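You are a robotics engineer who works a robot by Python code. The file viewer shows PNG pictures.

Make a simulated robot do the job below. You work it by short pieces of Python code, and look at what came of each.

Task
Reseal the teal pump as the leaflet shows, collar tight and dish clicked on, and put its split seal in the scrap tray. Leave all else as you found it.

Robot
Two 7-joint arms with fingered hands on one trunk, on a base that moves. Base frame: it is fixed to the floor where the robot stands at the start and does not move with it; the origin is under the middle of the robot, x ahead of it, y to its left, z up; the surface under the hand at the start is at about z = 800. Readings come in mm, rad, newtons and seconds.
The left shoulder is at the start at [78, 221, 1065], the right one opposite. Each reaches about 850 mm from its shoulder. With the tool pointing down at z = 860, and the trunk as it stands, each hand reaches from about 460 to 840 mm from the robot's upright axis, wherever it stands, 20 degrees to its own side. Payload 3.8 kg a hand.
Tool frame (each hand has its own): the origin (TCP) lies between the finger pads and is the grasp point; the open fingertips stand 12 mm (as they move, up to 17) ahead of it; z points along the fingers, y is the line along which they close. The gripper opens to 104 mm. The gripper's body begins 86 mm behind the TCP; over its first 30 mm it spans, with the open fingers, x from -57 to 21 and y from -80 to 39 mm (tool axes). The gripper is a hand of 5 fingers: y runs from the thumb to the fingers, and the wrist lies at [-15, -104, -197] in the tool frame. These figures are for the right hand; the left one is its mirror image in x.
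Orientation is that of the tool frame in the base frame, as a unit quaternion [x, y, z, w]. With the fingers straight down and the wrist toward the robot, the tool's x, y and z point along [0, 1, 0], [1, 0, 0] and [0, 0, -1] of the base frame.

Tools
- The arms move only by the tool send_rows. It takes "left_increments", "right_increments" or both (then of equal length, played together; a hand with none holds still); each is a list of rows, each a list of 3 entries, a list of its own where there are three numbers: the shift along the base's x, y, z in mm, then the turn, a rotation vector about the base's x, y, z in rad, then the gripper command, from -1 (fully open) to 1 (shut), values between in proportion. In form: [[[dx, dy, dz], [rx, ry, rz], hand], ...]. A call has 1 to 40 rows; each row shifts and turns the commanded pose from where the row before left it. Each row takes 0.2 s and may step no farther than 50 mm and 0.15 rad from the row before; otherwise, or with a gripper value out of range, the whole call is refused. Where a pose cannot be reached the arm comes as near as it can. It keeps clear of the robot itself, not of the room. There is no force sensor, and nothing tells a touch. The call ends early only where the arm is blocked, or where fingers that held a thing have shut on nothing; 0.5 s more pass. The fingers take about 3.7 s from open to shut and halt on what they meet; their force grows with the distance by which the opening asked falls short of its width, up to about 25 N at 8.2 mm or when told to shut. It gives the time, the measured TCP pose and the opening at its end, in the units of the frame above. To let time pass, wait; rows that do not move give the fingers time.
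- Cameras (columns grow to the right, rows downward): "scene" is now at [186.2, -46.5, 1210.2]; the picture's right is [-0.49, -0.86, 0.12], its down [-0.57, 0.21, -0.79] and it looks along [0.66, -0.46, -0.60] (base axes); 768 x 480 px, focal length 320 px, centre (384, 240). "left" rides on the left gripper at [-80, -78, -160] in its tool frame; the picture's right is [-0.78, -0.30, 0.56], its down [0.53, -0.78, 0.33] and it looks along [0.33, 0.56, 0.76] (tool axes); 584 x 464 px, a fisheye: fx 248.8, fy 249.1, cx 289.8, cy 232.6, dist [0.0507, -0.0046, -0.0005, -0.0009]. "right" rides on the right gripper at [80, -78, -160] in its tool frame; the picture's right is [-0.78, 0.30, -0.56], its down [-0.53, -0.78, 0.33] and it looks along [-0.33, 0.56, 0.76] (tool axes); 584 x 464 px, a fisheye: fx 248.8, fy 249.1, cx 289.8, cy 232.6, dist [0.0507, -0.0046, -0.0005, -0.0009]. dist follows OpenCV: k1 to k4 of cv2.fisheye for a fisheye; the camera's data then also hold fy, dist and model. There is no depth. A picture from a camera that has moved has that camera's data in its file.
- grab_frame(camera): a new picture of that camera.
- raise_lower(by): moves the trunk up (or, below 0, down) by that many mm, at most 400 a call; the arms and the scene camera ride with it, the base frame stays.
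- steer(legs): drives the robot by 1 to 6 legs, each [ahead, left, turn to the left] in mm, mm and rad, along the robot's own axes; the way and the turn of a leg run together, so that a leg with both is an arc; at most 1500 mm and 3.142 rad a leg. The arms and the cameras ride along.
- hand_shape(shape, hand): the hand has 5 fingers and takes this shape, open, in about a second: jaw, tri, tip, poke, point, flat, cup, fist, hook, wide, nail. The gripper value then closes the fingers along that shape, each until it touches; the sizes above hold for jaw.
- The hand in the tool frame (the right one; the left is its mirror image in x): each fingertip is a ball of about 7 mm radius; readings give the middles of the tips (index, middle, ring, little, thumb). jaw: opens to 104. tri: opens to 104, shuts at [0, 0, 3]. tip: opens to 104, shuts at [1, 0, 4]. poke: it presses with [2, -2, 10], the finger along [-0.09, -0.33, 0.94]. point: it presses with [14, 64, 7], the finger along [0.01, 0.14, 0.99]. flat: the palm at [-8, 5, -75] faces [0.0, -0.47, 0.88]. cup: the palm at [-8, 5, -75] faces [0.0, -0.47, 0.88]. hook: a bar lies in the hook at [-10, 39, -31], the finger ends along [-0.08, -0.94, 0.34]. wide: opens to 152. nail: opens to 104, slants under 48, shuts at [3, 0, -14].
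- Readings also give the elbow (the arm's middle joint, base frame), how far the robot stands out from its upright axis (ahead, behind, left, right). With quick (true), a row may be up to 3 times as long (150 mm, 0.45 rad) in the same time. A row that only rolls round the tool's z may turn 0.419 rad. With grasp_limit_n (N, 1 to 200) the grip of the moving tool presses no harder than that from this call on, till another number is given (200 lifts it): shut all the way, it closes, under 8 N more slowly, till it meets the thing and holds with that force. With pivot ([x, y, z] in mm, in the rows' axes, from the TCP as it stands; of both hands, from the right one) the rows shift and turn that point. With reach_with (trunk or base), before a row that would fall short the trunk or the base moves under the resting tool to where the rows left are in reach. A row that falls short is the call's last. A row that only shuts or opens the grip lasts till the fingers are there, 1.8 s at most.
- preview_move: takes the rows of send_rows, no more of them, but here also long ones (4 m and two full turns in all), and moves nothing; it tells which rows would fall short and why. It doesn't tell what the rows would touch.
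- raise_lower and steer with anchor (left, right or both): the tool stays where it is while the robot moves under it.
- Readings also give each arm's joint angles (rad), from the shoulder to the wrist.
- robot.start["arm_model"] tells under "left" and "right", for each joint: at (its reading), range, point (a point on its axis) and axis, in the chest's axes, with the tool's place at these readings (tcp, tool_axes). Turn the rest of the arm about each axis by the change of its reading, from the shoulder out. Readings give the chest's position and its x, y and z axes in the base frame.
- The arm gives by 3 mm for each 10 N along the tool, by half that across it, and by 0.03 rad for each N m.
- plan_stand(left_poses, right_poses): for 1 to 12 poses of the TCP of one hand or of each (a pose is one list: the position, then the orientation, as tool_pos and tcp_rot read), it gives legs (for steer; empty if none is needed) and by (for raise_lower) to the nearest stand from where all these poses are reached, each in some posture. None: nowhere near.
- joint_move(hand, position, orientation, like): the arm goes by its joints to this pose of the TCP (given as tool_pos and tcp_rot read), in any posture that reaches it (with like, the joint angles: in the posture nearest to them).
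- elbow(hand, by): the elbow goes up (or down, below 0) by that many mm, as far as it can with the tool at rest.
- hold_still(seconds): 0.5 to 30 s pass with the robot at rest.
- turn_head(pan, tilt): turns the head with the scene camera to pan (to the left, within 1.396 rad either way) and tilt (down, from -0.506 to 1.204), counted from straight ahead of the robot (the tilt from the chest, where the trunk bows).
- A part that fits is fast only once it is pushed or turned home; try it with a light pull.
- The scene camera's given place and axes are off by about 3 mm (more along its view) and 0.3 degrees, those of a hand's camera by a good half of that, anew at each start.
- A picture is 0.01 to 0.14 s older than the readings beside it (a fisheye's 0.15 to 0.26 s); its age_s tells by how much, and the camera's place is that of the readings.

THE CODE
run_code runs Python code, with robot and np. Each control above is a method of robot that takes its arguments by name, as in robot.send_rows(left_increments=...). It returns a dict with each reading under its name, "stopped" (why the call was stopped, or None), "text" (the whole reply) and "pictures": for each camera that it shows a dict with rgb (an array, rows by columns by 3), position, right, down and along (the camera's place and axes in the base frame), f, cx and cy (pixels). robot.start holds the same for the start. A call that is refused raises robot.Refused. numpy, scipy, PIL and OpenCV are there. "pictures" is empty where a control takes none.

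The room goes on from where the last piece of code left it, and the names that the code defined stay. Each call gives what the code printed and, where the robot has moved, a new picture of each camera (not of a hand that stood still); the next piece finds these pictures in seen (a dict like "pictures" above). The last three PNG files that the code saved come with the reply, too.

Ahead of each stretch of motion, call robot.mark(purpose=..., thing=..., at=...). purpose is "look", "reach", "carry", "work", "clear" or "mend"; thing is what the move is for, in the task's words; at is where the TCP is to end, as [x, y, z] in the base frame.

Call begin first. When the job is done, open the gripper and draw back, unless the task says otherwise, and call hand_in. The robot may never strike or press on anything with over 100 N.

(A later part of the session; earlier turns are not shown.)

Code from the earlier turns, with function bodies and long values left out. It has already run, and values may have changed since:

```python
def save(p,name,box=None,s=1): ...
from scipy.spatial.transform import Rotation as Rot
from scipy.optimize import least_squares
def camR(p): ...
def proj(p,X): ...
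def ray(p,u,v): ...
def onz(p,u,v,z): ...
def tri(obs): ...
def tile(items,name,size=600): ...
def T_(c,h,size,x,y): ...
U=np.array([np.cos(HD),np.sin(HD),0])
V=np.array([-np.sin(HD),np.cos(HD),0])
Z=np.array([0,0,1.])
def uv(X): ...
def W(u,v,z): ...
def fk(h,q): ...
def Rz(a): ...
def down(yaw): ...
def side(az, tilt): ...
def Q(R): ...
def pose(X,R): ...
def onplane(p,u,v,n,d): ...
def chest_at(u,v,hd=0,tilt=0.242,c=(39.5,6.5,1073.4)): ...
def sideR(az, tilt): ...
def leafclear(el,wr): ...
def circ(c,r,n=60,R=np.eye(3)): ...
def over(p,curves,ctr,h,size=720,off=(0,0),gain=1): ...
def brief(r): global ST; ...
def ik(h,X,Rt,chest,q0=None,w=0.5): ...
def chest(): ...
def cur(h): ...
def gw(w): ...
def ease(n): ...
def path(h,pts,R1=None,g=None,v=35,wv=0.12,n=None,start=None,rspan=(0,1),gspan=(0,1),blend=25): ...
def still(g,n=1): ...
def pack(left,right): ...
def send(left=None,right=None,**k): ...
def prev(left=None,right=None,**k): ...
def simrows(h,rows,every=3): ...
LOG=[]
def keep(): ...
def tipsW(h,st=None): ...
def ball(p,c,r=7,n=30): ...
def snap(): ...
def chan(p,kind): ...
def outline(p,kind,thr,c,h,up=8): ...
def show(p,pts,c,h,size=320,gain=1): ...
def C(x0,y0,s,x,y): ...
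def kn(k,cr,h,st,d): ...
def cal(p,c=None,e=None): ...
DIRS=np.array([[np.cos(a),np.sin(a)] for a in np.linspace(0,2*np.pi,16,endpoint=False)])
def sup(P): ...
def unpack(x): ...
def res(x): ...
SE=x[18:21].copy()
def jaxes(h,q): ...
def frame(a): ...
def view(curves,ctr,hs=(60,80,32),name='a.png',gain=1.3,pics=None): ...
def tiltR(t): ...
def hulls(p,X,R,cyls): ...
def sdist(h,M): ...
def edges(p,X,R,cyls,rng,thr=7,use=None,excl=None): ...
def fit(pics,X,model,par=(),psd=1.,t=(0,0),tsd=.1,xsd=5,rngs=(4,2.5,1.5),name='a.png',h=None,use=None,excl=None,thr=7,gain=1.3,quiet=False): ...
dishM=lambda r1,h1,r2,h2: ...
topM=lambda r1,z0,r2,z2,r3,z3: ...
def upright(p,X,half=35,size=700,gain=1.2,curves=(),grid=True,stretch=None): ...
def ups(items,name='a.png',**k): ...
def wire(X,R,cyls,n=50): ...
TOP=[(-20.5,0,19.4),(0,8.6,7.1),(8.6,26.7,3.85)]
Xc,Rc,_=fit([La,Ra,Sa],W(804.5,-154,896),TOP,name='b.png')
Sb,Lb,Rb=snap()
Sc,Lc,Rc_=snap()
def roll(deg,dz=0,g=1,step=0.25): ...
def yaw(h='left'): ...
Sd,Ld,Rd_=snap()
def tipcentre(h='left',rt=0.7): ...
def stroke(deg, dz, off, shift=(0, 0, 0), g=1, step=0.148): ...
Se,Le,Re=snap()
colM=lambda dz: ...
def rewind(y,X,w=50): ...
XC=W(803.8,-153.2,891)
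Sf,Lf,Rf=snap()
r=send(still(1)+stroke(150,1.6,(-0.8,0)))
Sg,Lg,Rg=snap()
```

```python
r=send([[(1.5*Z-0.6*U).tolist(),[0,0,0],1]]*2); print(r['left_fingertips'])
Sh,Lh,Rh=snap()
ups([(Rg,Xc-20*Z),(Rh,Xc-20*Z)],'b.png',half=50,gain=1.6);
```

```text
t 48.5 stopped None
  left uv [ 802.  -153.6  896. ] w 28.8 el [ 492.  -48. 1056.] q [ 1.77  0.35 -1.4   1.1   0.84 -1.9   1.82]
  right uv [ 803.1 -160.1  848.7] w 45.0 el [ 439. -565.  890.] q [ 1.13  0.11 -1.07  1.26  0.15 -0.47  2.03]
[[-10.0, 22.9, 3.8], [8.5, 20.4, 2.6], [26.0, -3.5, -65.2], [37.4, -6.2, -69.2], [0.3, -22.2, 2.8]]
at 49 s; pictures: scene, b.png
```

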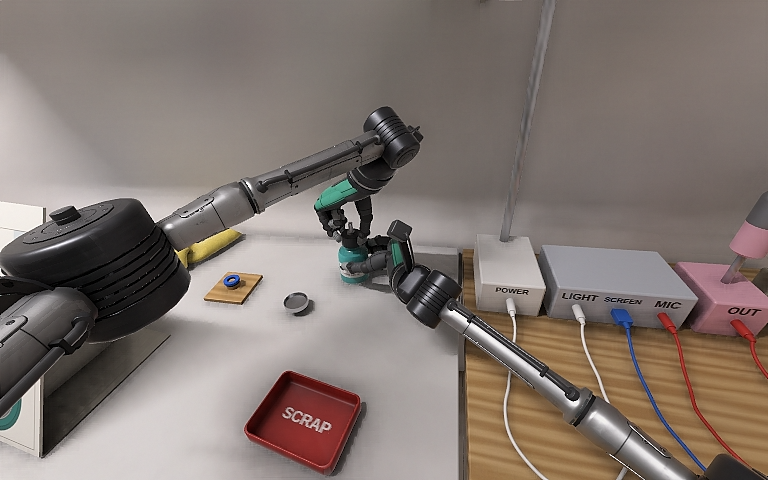

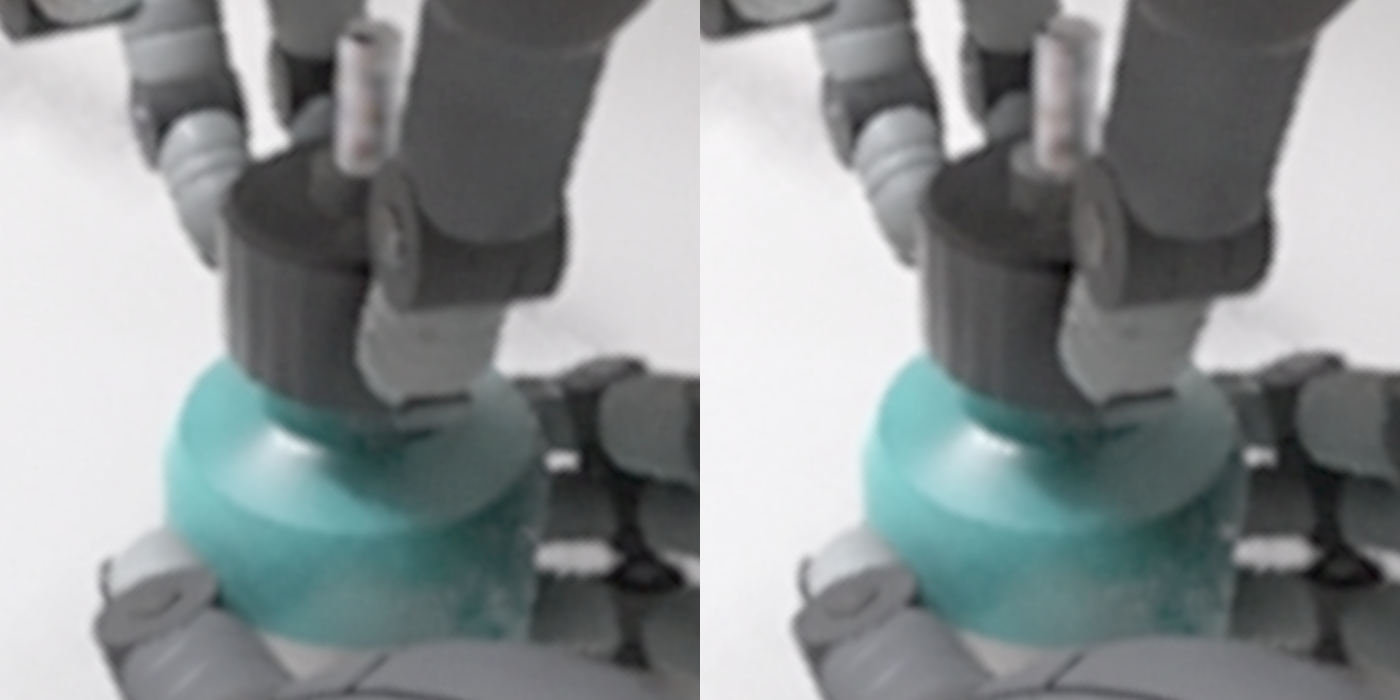

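```python
sealP=np.r_[circ(SE,13.9,40),circ(SE-6.2*Z,13.9,40)]
for i,d in enumerate(LOG[1:],1):
    s=d['st']; o=[]
    for k in ('right','scene'):
        p=cal(d[k]); c=proj(p,SE)[0]
        try:
            ol=outline(p,'blue',25,c,20); e=sup(proj(p,sealP))-sup(ol); o.append(((e@DIRS)/8).round(2))
        except Exception as ex: o.append(None)
    ch=np.array(s['chest position']),np.array(s['chest axes']).T
    print(i,s['time'],o,'R',uv(s['right_tool_pos']).round(1),'cam',uv(d['right']['position']).round(1),'chest',uv(ch[0]).round(1),'fkL-read',uv(ch[1]@fk('left',s['left_joint angles'])[0]+ch[0]-s['left_tool_pos']).round(1),'fkR-read',uv(ch[1]@fk('right',s['right_joint angles'])[0]+ch[0]-s['right_tool_pos']).round(1))
```

```text
1 12.8 [array([0.3 , 0.27]), array([0.15, 0.02])] R [ 792.4 -206.4  866.7] cam [ 685.6 -304.4  996.2] chest [ 163.8 -336.3 1074.5] fkL-read [-0.6 -1.4 -0.2] fkR-read [-1.7 -1.4 -0.5]
2 14.3 [array([0.41, 0.  ]), array([0.21, 0.02])] R [ 801.7 -158.5  848.6] cam [ 697.4 -257.6  978.5] chest [ 163.7 -336.5 1074.5] fkL-read [-1.2 -1.1  0.1] fkR-read [-0.8 -0.9 -0.1]
3 16.2 [array([0.17, 0.1 ]), array([0.12, 0.04])] R [ 801.6 -158.4  848.7] cam [ 697.4 -257.4  978.7] chest [ 163.8 -336.4 1074.4] fkL-read [-1.5 -0.8 -0.3] fkR-read [-0.7 -0.8 -0.5]
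4 18.1 [array([0.1 , 0.06]), array([ 0.1 , -0.01])] R [ 801.7 -158.4  848.6] cam [ 697.4 -257.2  978.6] chest [ 163.9 -336.2 1074.4] fkL-read [-0.2 -0.   0.8] fkR-read [-0.8 -0.8 -0.4]
5 19.9 [array([0.18, 0.03]), array([ 0.16, -0.01])] R [ 802.  -158.5  848.5] cam [ 697.6 -257.4  978.5] chest [ 163.9 -336.3 1074.4] fkL-read [-1.9 -1.3  0.4] fkR-read [-0.7 -1.  -0.7]
6 22.3 [array([18.17,  7.23]), array([0.15, 0.11])] R [ 801.9 -158.3  848.9] cam [ 697.5 -257.3  978.7] chest [ 164.  -336.3 1074. ] fkL-read [-1.9  0.3 -1.1] fkR-read [-0.5 -0.9 -0.2]
7 24.1 [array([15.84,  5.46]), array([0.09, 0.15])] R [ 801.7 -158.3  848.9] cam [ 697.4 -257.2  978.7] chest [ 163.9 -336.2 1074. ] fkL-read [-1.6 -0.3 -0.5] fkR-read [-0.8 -0.6  0.3]
8 29.9 [array([0.13, 0.08]), array([0.14, 0.01])] R [ 801.8 -158.6  848.7] cam [ 697.5 -257.4  978.7] chest [ 165.3 -334.2 1073.8] fkL-read [1.2 1.1 0.1] fkR-read [ 0.4  1.7 -0.1]
9 32.2 [array([0.19, 0.1 ]), array([0.11, 0.01])] R [ 802.  -158.9  848.8] cam [ 697.7 -257.9  978.7] chest [ 164.7 -334.3 1074.3] fkL-read [-0.3  2.4 -0.1] fkR-read [-0.1  2.1  0.3]
10 35.8 [array([-1.08, -0.3 ]), array([0.09, 0.05])] R [ 801.6 -157.5  848.9] cam [ 698.2 -257.4  978. ] chest [ 164.9 -334.2 1074.3] fkL-read [-0.3  0.5  0.4] fkR-read [1.8 0.1 0.1]
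11 43.1 [array([-0.83, -0.52]), array([ 0.11, -0.03])] R [ 802.1 -158.8  847.9] cam [ 696.6 -257.9  977.8] chest [ 165.3 -334.2 1073.6] fkL-read [-1.8  1.7 -0.7] fkR-read [0.1 1.4 0.8]
12 47.8 [array([-0.35, -0.08]), array([ 0.09, -0.02])] R [ 803.4 -157.8  848.5] cam [ 698.2 -258.5  978.7] chest [ 165.  -334.3 1074.1] fkL-read [-0.4  2.1 -0.3] fkR-read [-0.4  0.7  0.5]
13 48.5 [array([-0.34, -0.31]), array([0.16, 0.01])] R [ 803.1 -160.1  848.7] cam [ 698.2 -258.3  979.1] chest [ 165.4 -334.2 1074.1] fkL-read [-0.4  1.3  0.7] fkR-read [-0.3  3.3  0.9]
at 49 s; pictures: none, as the robot has not moved
```

```python
CT={}
for h in ('left','right'):
    Rs=[];ts=[]
    for d in LOG[1:]:
        Rt=Rot.from_quat(d['st'][h+'_tcp_rot']).as_matrix(); Rc2=camR(d[h]); Rs.append(Rc2.T@Rt); ts.append(Rc2.T@(np.array(d['st'][h+'_tool_pos'])-d[h]['position']))
    CT[h]=(np.median(ts,0),Rot.from_matrix(Rs).mean().as_matrix())
def tcpc(h,d=None):
    p=(d or LOG[-1])[h]; return p['position']+camR(p)@CT[h][0],camR(p)@CT[h][1]
for d in LOG[1:]: print(d['st']['time'],[(uv(tcpc(h,d)[0]).round(1).tolist(),uv(d['st'][h+'_tool_pos']).round(1).tolist()) for h in ('left','right')])
r=send([[(-4*Z).tolist(),[0,0,0],1]]+still(gw(50))); snap(); print(uv(tcpc('left')[0]),uv(tcpc('right')[0]))
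X0=(tcpc('left')[0]+cur('left')[0])/2
XC=W(804.2,-153.5,892.5)
rows=roll(-149.5,0,gw(50),0.3); tot=sum(a[1][2] for a in rows)
for a in rows: a[0]=((XC-X0)*a[1][2]/tot).tolist()
r=send(rows+still(1)); Si,Li,Ri=snap(); print(uv(tcpc('left')[0]),r['left_fingertips'],tipcentre(),yaw())
fit([Li,Ri,Si],Xc,colM,(3.5,),psd=2,h=70);
```

```text
12.8 [([805.8, -156.2, 985.8], [805.2, -154.1, 985.6]), ([790.3, -206.8, 865.6], [792.4, -206.4, 866.7])]
14.3 [([803.3, -155.6, 935.5], [802.9, -154.2, 934.4]), ([801.6, -158.5, 848.6], [801.7, -158.5, 848.6])]
16.2 [([803.5, -155.5, 935.5], [803.1, -154.2, 934.3]), ([801.7, -158.4, 848.8], [801.6, -158.4, 848.7])]
18.1 [([803.8, -153.0, 932.7], [803.6, -152.8, 932.7]), ([801.8, -158.3, 848.6], [801.7, -158.4, 848.6])]
19.9 [([803.9, -154.0, 962.3], [804.8, -152.7, 963.1]), ([802.0, -158.5, 848.5], [802.0, -158.5, 848.5])]
22.3 [([700.3, -73.1, 822.2], [701.0, -72.7, 823.2]), ([801.9, -158.3, 848.9], [801.9, -158.3, 848.9])]
24.1 [([700.5, -73.0, 821.8], [701.3, -72.6, 822.7]), ([801.8, -158.2, 848.9], [801.7, -158.3, 848.9])]
29.9 [([804.5, -151.9, 890.2], [804.6, -152.5, 889.5]), ([801.9, -158.5, 848.7], [801.8, -158.6, 848.7])]
32.2 [([804.5, -152.0, 889.7], [805.6, -152.5, 889.4]), ([802.1, -158.9, 848.8], [802.0, -158.9, 848.8])]
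35.8 [([801.9, -152.2, 890.5], [802.7, -151.9, 890.3]), ([802.4, -158.8, 847.7], [801.6, -157.5, 848.9])]
43.1 [([805.2, -153.6, 892.5], [806.9, -154.2, 893.1]), ([801.5, -159.4, 847.9], [802.1, -158.8, 847.9])]
47.8 [([802.0, -153.1, 893.1], [803.0, -154.7, 895.3]), ([802.2, -159.6, 848.4], [803.4, -157.8, 848.5])]
48.5 [([802.4, -152.7, 896.7], [802.0, -153.6, 896.0]), ([802.2, -159.3, 849.0], [803.1, -160.1, 848.7])]
t 50.2 stopped None
  left uv [ 802.  -153.8  894.8] w 50.6 el [ 489.  -45. 1057.] q [ 1.77  0.35 -1.4   1.09  0.84 -1.89  1.82]
  right uv [ 802.2 -158.2  848.2] w 44.6 el [ 438. -565.  887.] q [ 1.12  0.11 -1.07  1.26  0.15 -0.47  2.03]
[ 801.77 -153.33  894.33] [ 801.14 -159.03  848.1 ]
t 54.6 stopped None
  left uv [ 803.7 -153.1  891.1] w 29.3 el [ 479.   -5. 1044.] q [ 1.69  0.49 -1.13  0.75  1.81 -1.48 -1.15]
  right uv [ 802.6 -158.1  848.2] w 44.6 el [ 436. -563.  889.] q [ 1.12  0.1  -1.07  1.26  0.15 -0.47  2.03]
[ 802.14 -154.83  891.23] [[-10.0, 22.8, 4.1], [8.9, 22.3, 3.5], [25.4, -7.3, -59.7], [36.6, -7.9, -66.2], [-0.9, -22.4, 3.5]] [-1.11  1.44 23.14] (np.float64(-79.5), array([ 0.03, -0.11]))
fit uv [ 803.69 -154.59  895.3 ] +- [0.09 0.08 0.24] tilt deg [-0.97 -1.18] +- [0.39 0.36] par [ 3.47 -0.14 -0.13 -0.05]
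at 55 s; pictures: scene, left, a.png
```

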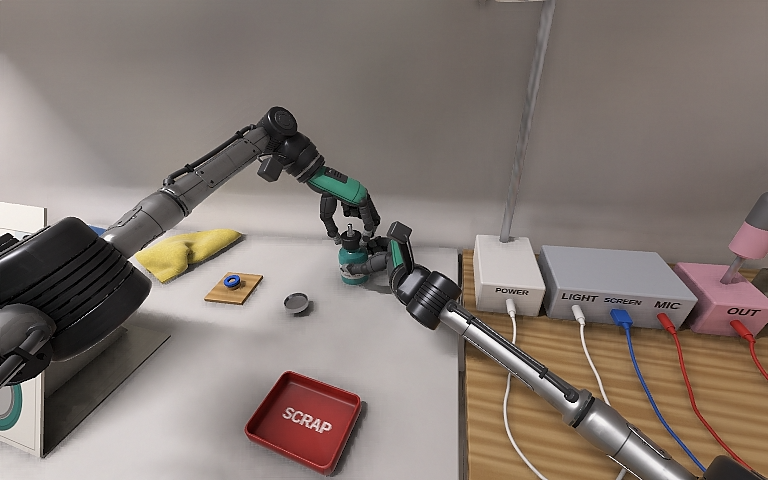

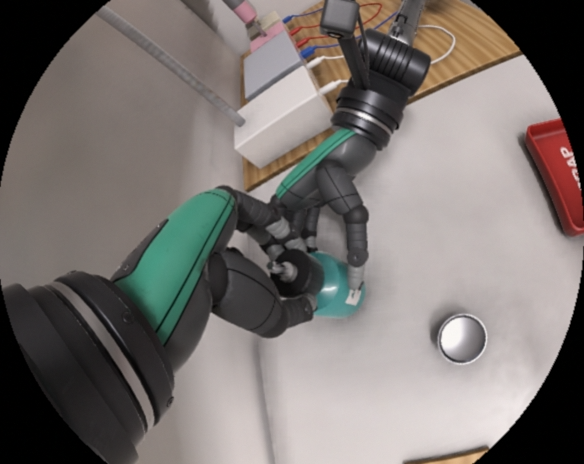

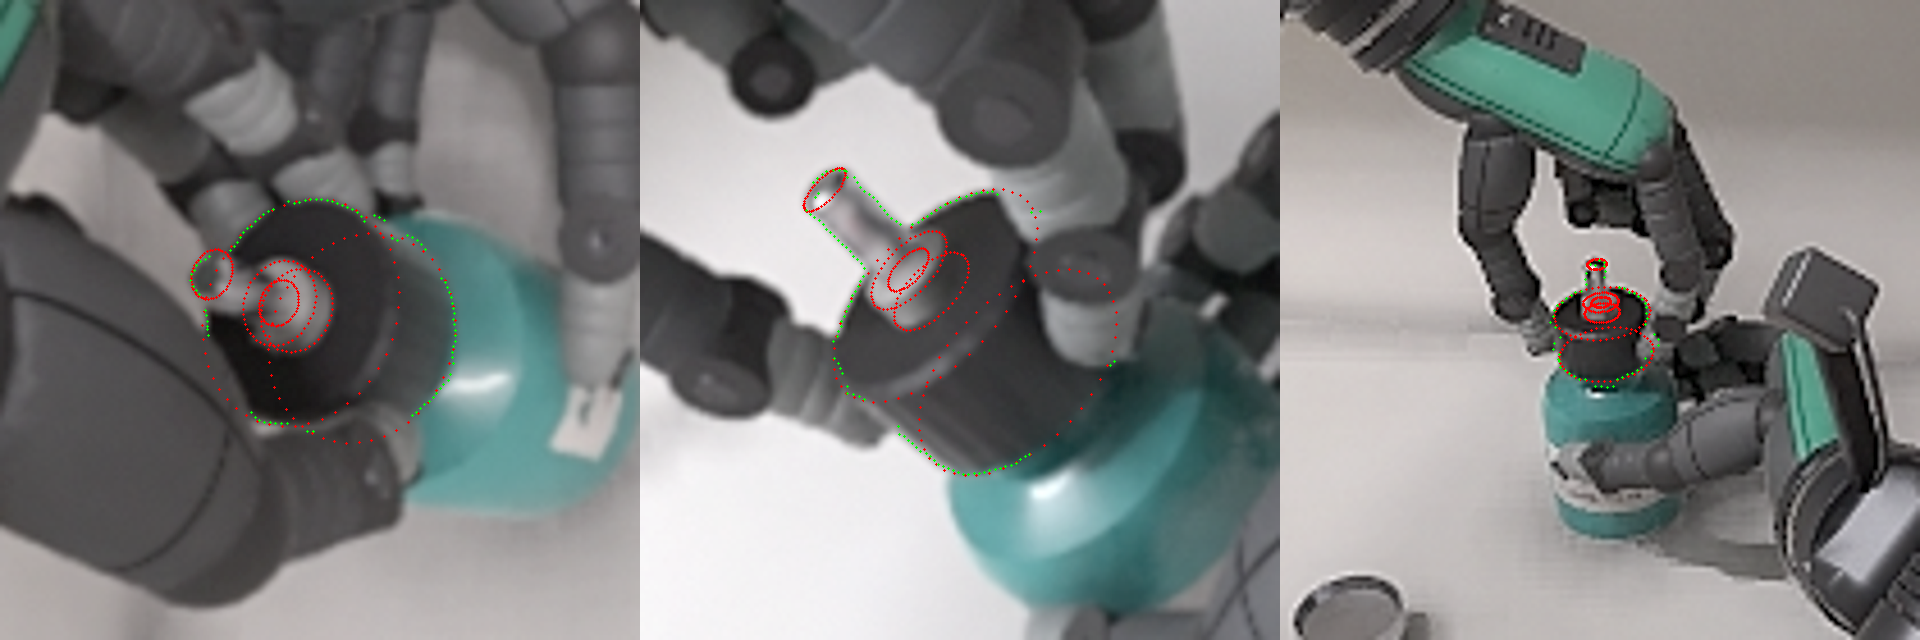

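```python
r=send(still(1)+stroke(150,1.8,(-0.8,0.8))+[[[0,0,2],[0,0,0],1]]*2); Sj,Lj,Rj=snap(); print(uv(tcpc('left')[0]),r['left_fingertips'],yaw(),tipcentre())
ups([(Ri,Xc-20*Z),(Rj,Xc-20*Z)],'b.png',half=50,gain=1.6);
```

```text
t 59.8 stopped None
  left uv [ 801.9 -155.7  893.3] w 28.3 el [ 490.  -48. 1064.] q [ 1.79  0.34 -1.45  1.07  0.88 -1.88  1.83]
  right uv [ 801.7 -158.5  849.5] w 44.8 el [ 437. -568.  889.] q [ 1.12  0.11 -1.07  1.26  0.15 -0.47  2.03]
[ 801.88 -155.02  894.66] [[-9.3, 21.4, 3.8], [8.9, 22.3, 3.5], [24.6, -4.4, -65.6], [37.1, -4.8, -71.9], [-0.9, -22.4, 3.5]] (np.float64(70.1), array([0.34, 0.12])) [ 0.83  1.01 22.77]
at 60 s; pictures: scene, left, b.png
```

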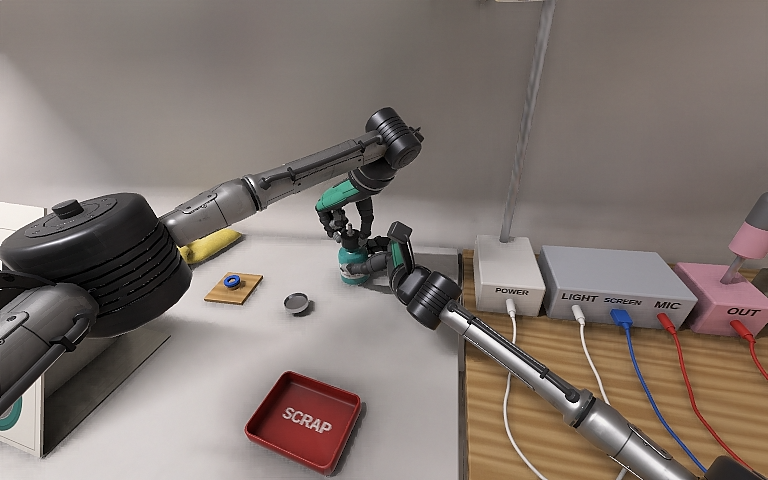

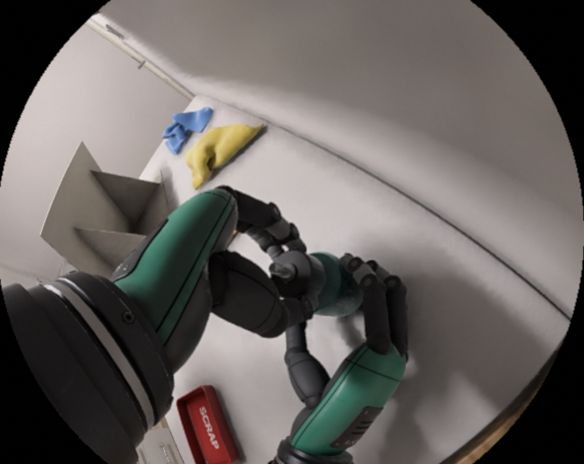

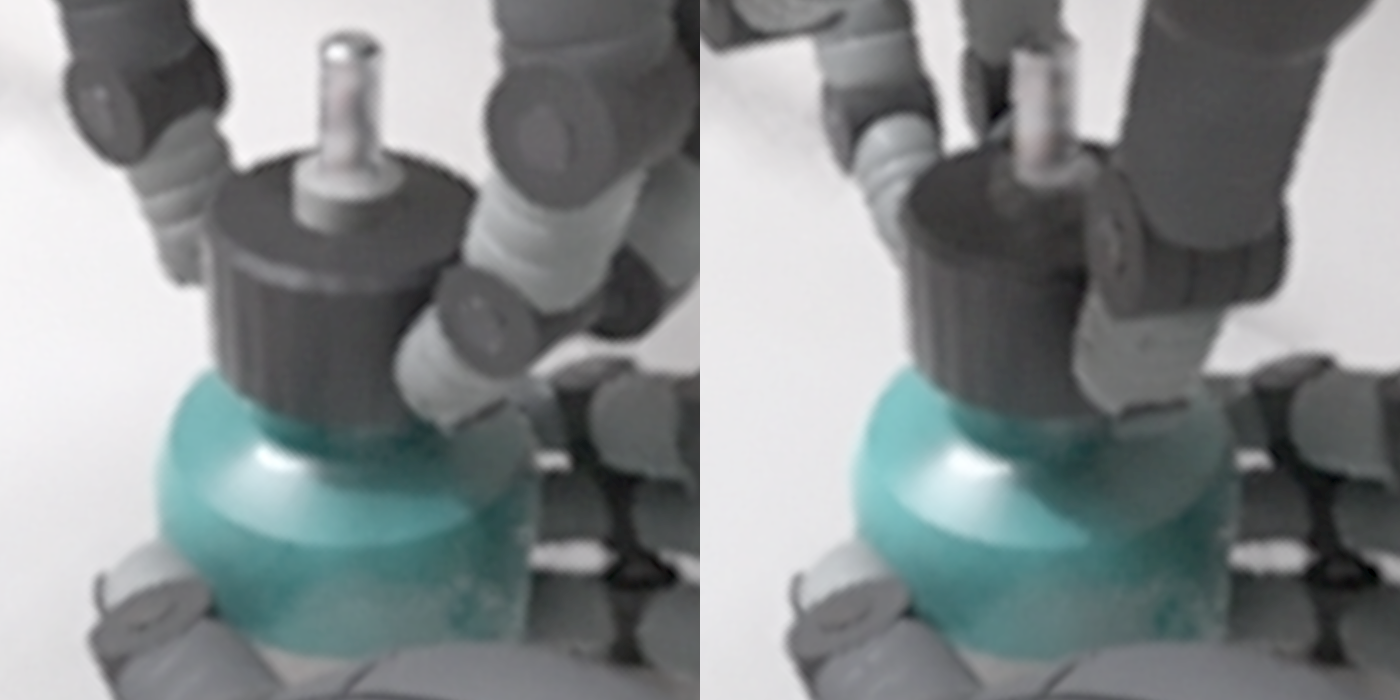

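```python
r=send([[(2*Z+0.7*U+0.3*V).tolist(),[0,0,0],1]]*2); Sk,Lk,Rk=snap(); print(uv(tcpc('left')[0]),uv(tcpc('right')[0]),r['left_fingertips'],yaw(),tipcentre())
ups([(Rj,Xc-20*Z),(Rk,Xc-20*Z)],'b.png',half=50,gain=1.6);
```

```text
t 60.4 stopped None
  left uv [ 803.4 -155.6  898.8] w 27.7 el [ 490.  -53. 1069.] q [ 1.8   0.33 -1.44  1.05  0.88 -1.88  1.82]
  right uv [ 803.6 -158.2  851.6] w 44.4 el [ 438. -565.  890.] q [ 1.13  0.11 -1.07  1.26  0.15 -0.47  2.03]
[ 803.71 -155.14  897.45] [ 802.35 -159.36  851.34] [[-9.3, 21.4, 3.8], [8.9, 22.3, 3.5], [24.6, -4.4, -65.6], [37.1, -4.8, -71.9], [-0.9, -22.4, 3.5]] (np.float64(69.9), array([0.46, 0.11])) [ 0.83  1.01 22.77]
at 60 s; pictures: scene, left, b.png
```

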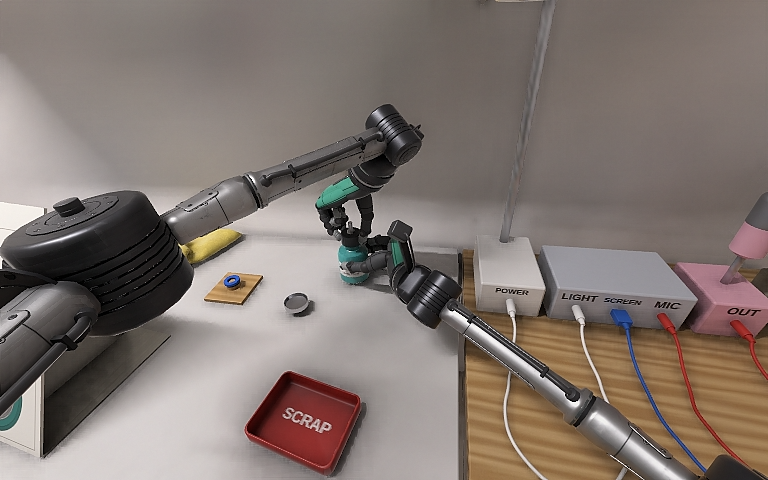

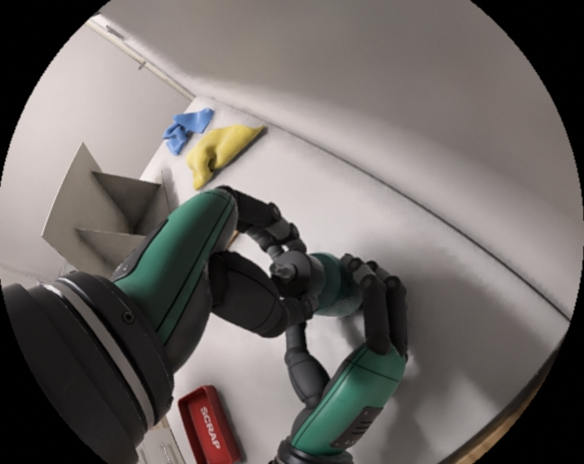

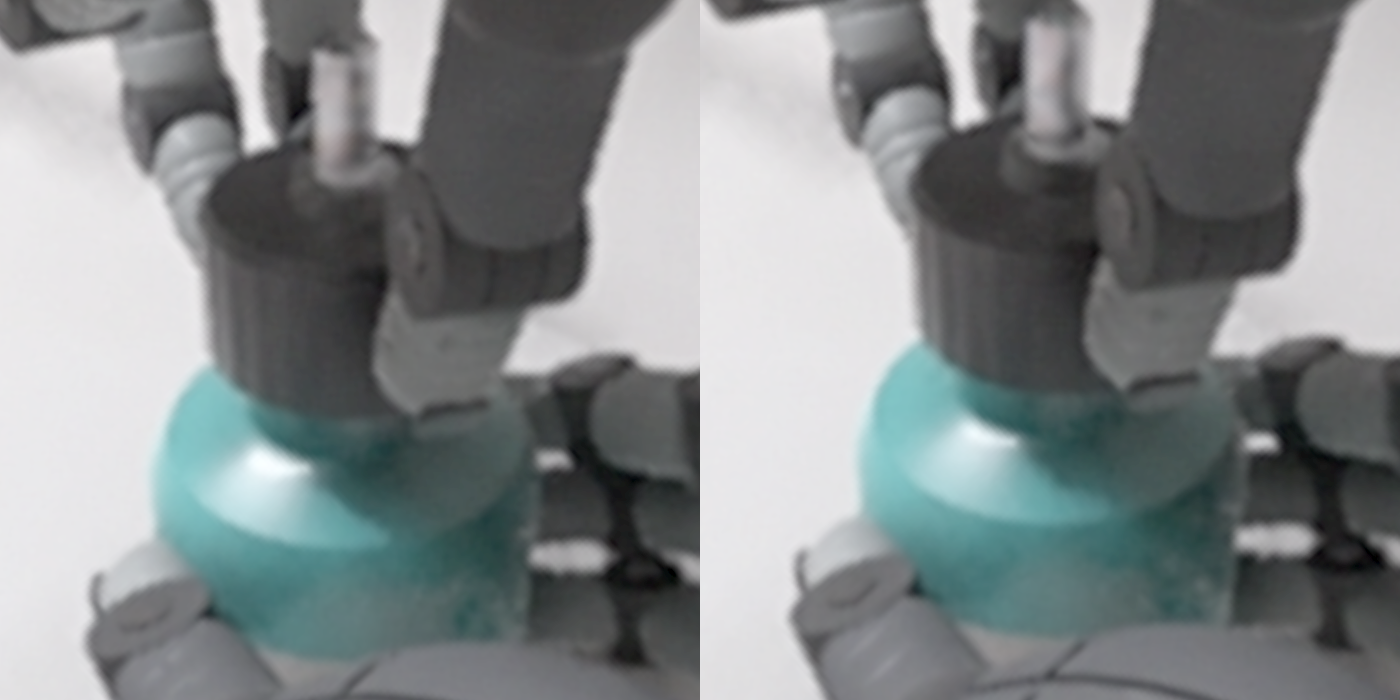

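```python
r=send([[(-3.5*Z).tolist(),[0,0,0],1]]*2+still(gw(50))); snap(); print(uv(tcpc('left')[0]),uv(tcpc('right')[0]))
def best(h): return (tcpc(h)[0]+cur(h)[0])/2
def back(deg,X,w=50):
    X0=best('left'); rows=roll(deg,0,gw(w),0.3); tot=sum(a[1][2] for a in rows)
    for a in rows: a[0]=((X-X0)*a[1][2]/tot).tolist()
    return rows
XC=W(804.2,-153.7,895)
r=send(back(-150,XC)+still(1)); Si,Li,Ri=snap(); print(uv(tcpc('left')[0]),r['left_fingertips'],tipcentre(),yaw())
fit([Li,Ri,Si],Xc,colM,(5.5,),psd=2,h=70);
r=send(still(1)+stroke(150,3.5,(-0.5,0.5))+[[[0,0,2],[0,0,0],1]]); Sj,Lj,Rj=snap(); print(uv(tcpc('left')[0]),uv(tcpc('right')[0]),r['left_fingertips'],yaw(),tipcentre())
ups([(Ri,Xc-20*Z),(Rj,Xc-20*Z)],'b.png',half=50,gain=1.6);
```

```text
t 62.5 stopped None
  left uv [ 802.5 -156.   895.3] w 50.5 el [ 491.  -54. 1064.] q [ 1.79  0.33 -1.44  1.06  0.88 -1.88  1.82]
  right uv [ 801.8 -158.9  848.9] w 44.2 el [ 439. -562.  888.] q [ 1.12  0.1  -1.07  1.26  0.15 -0.47  2.04]
[ 804.14 -154.38  895.32] [ 801.54 -158.4   848.9 ]
t 66.8 stopped None
  left uv [ 804.  -152.7  895.9] w 28.7 el [ 475.   -5. 1047.] q [ 1.71  0.49 -1.16  0.75  1.83 -1.48 -1.15]
  right uv [ 802.2 -159.   849. ] w 44.2 el [ 436. -564.  888.] q [ 1.13  0.11 -1.07  1.26  0.15 -0.48  2.03]
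[ 802.7  -154.23  893.73] [[-8.7, 21.5, 3.3], [10.3, 22.5, 3.3], [24.0, -6.9, -60.7], [36.9, -7.8, -65.2], [-0.6, -23.1, 3.0]] [ 1.92  0.76 23.3 ] (np.float64(-79.9), array([ 0.2, -0.3]))
fit uv [ 804.59 -153.56  894.71] +- [0.11 0.09 0.21] tilt deg [-1.28 -1.42] +- [0.41 0.38] par [ 5.69 -0.15 -0.11 -0.1 ]
t 71.7 stopped None
  left uv [ 803.7 -154.6  896.2] w 27.3 el [ 492.  -49. 1067.] q [ 1.8   0.34 -1.46  1.07  0.89 -1.88  1.83]
  right uv [ 802.4 -158.1  849.3] w 44.1 el [ 434. -565.  886.] q [ 1.12  0.11 -1.07  1.26  0.15 -0.47  2.03]
[ 802.84 -154.58  896.4 ] [ 801.37 -158.84  849.37] [[-8.4, 21.2, 4.0], [10.2, 21.6, 4.6], [25.3, -3.6, -66.3], [36.6, -5.0, -71.1], [-0.6, -23.1, 3.0]] (np.float64(70.0), array([-0.  ,  0.23])) [ 1.35  0.45 22.93]
at 72 s; pictures: scene, a.png, b.png
```

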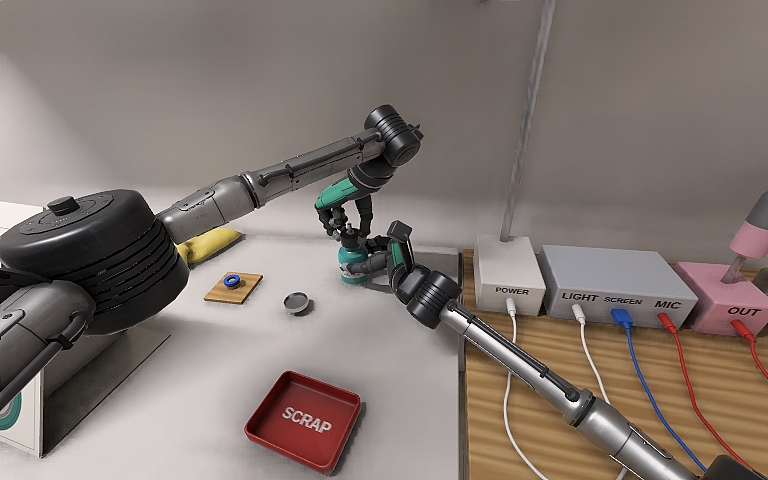

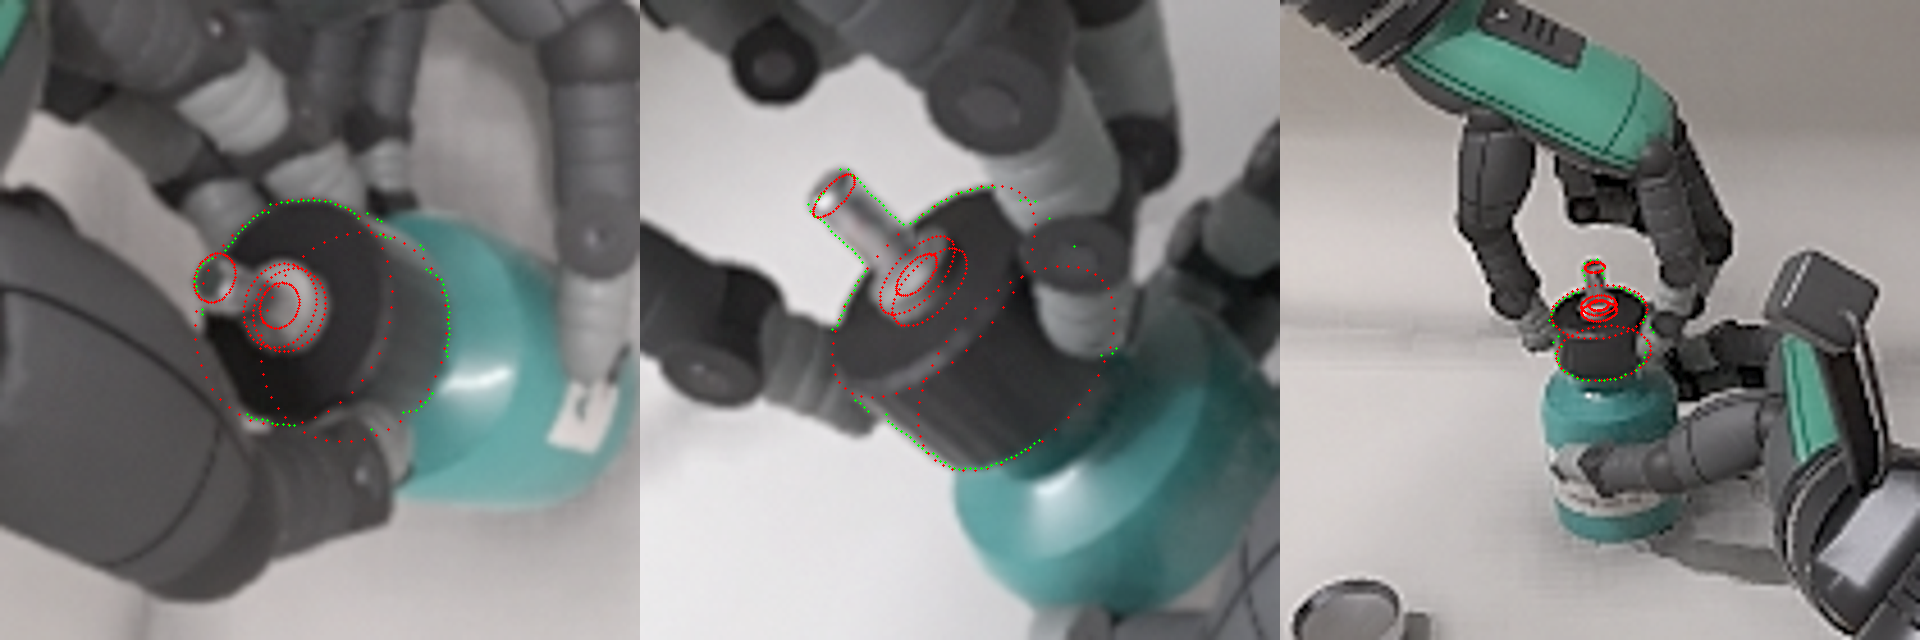

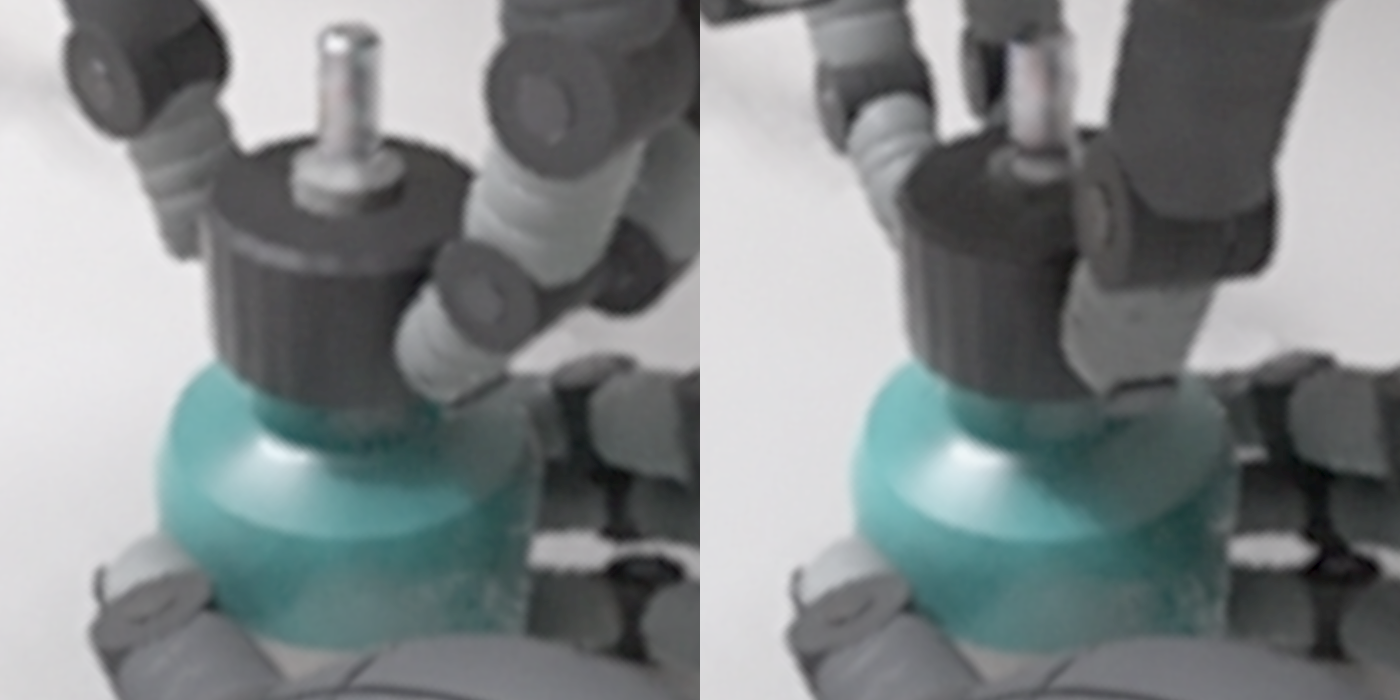

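```python
r=send([[(2*Z+0.5*U+0.3*V).tolist(),[0,0,0],1]]*2); Sk,Lk,Rk=snap(); print(uv(tcpc('left')[0]),uv(tcpc('right')[0]),r['left_fingertips'],yaw(),tipcentre())
ups([(Rj,Xc-20*Z),(Rk,Xc-20*Z)],'b.png',half=50,gain=1.6);
```

```text
t 72.6 stopped None
  left uv [ 803.8 -154.2  899.5] w 27.1 el [ 493.  -48. 1069.] q [ 1.81  0.34 -1.45  1.06  0.89 -1.88  1.82]
  right uv [ 803.2 -159.4  852.5] w 44.1 el [ 439. -565.  890.] q [ 1.13  0.11 -1.07  1.26  0.15 -0.47  2.03]
[ 804.51 -152.99  900.64] [ 801.1  -158.6   852.39] [[-8.4, 21.2, 4.0], [10.2, 21.6, 4.6], [25.3, -3.6, -66.3], [36.6, -5.0, -71.1], [1.6, -23.9, 3.3]] (np.float64(69.7), array([0.11, 0.23])) [ 1.36  0.07 23.27]
at 73 s; pictures: scene, left, b.png
```

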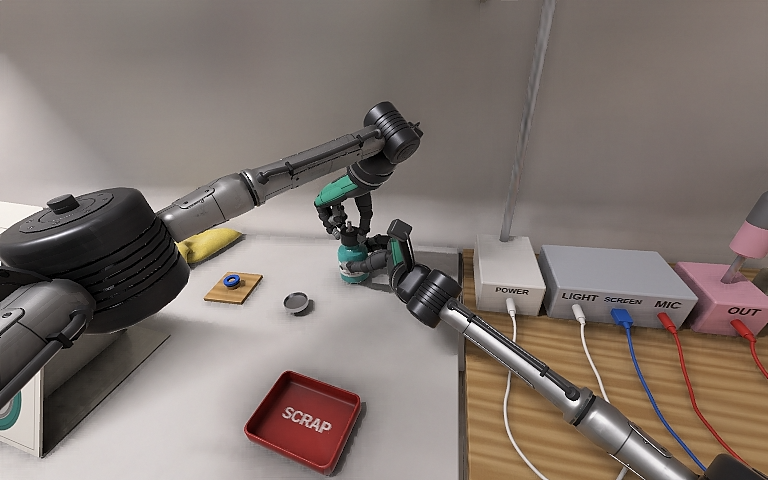

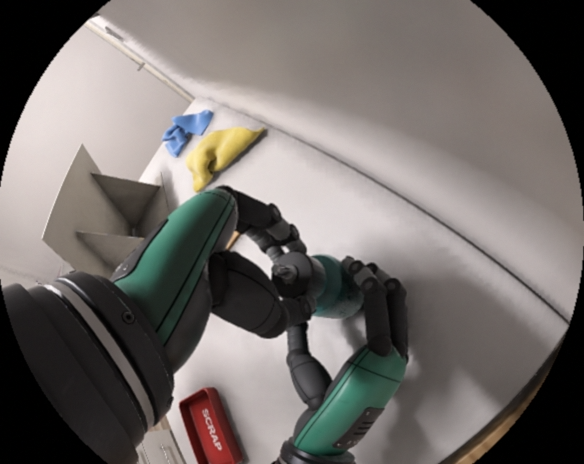

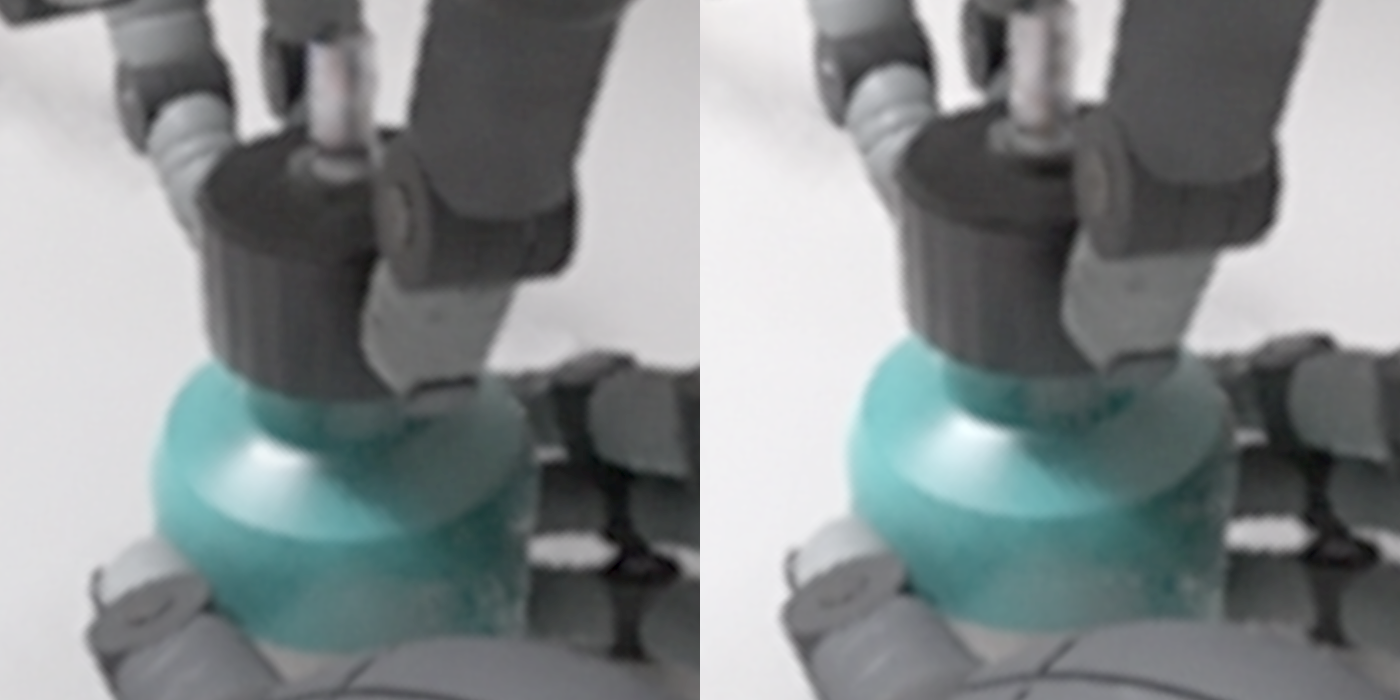

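```python
r=send([[(-3*Z).tolist(),[0,0,0],1]]*2+still(gw(50))); snap(); print(uv(tcpc('left')[0]),uv(tcpc('right')[0]))
XC=W(804.5,-153.9,897)
r=send(back(-150,XC)+still(1)); Si,Li,Ri=snap(); print(uv(tcpc('left')[0]),r['left_fingertips'],tipcentre(),yaw())
fit([Li,Ri,Si],Xc,colM,(7.3,),psd=2,h=70);
ups([(Ri,Xc-20*Z),(Si,Xc-20*Z)],'b.png',half=50,gain=1.6);
```

```text
t 74.5 stopped None
  left uv [ 804.3 -153.3  897.6] w 49.9 el [ 493.  -51. 1067.] q [ 1.8   0.34 -1.45  1.07  0.89 -1.87  1.83]
  right uv [ 802.1 -159.5  848.3] w 44.1 el [ 435. -564.  888.] q [ 1.12  0.11 -1.07  1.26  0.15 -0.47  2.03]
[ 804.96 -152.55  898.87] [ 801.65 -158.42  848.54]
t 78.9 stopped None
  left uv [ 805.  -154.5  897. ] w 28.8 el [ 476.   -3. 1049.] q [ 1.71  0.48 -1.17  0.74  1.84 -1.48 -1.15]
  right uv [ 802.2 -159.4  848.3] w 44.1 el [ 437. -564.  890.] q [ 1.12  0.1  -1.07  1.26  0.14 -0.47  2.03]
[ 803.28 -156.1   896.04] [[-8.8, 19.5, 4.6], [8.8, 20.9, 2.7], [24.8, -6.4, -61.5], [36.3, -7.9, -66.8], [-0.4, -24.9, 3.3]] [ 1.7  -1.14 23.15] (np.float64(-79.6), array([ 0.28, -0.16]))
fit uv [ 803.89 -153.4   896.  ] +- [0.1  0.08 0.2 ] tilt deg [-1.2  -1.22] +- [0.36 0.36] par [ 5.5  -0.28 -0.19 -0.13]
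at 79 s; pictures: scene, right, left, a.png, b.png
```

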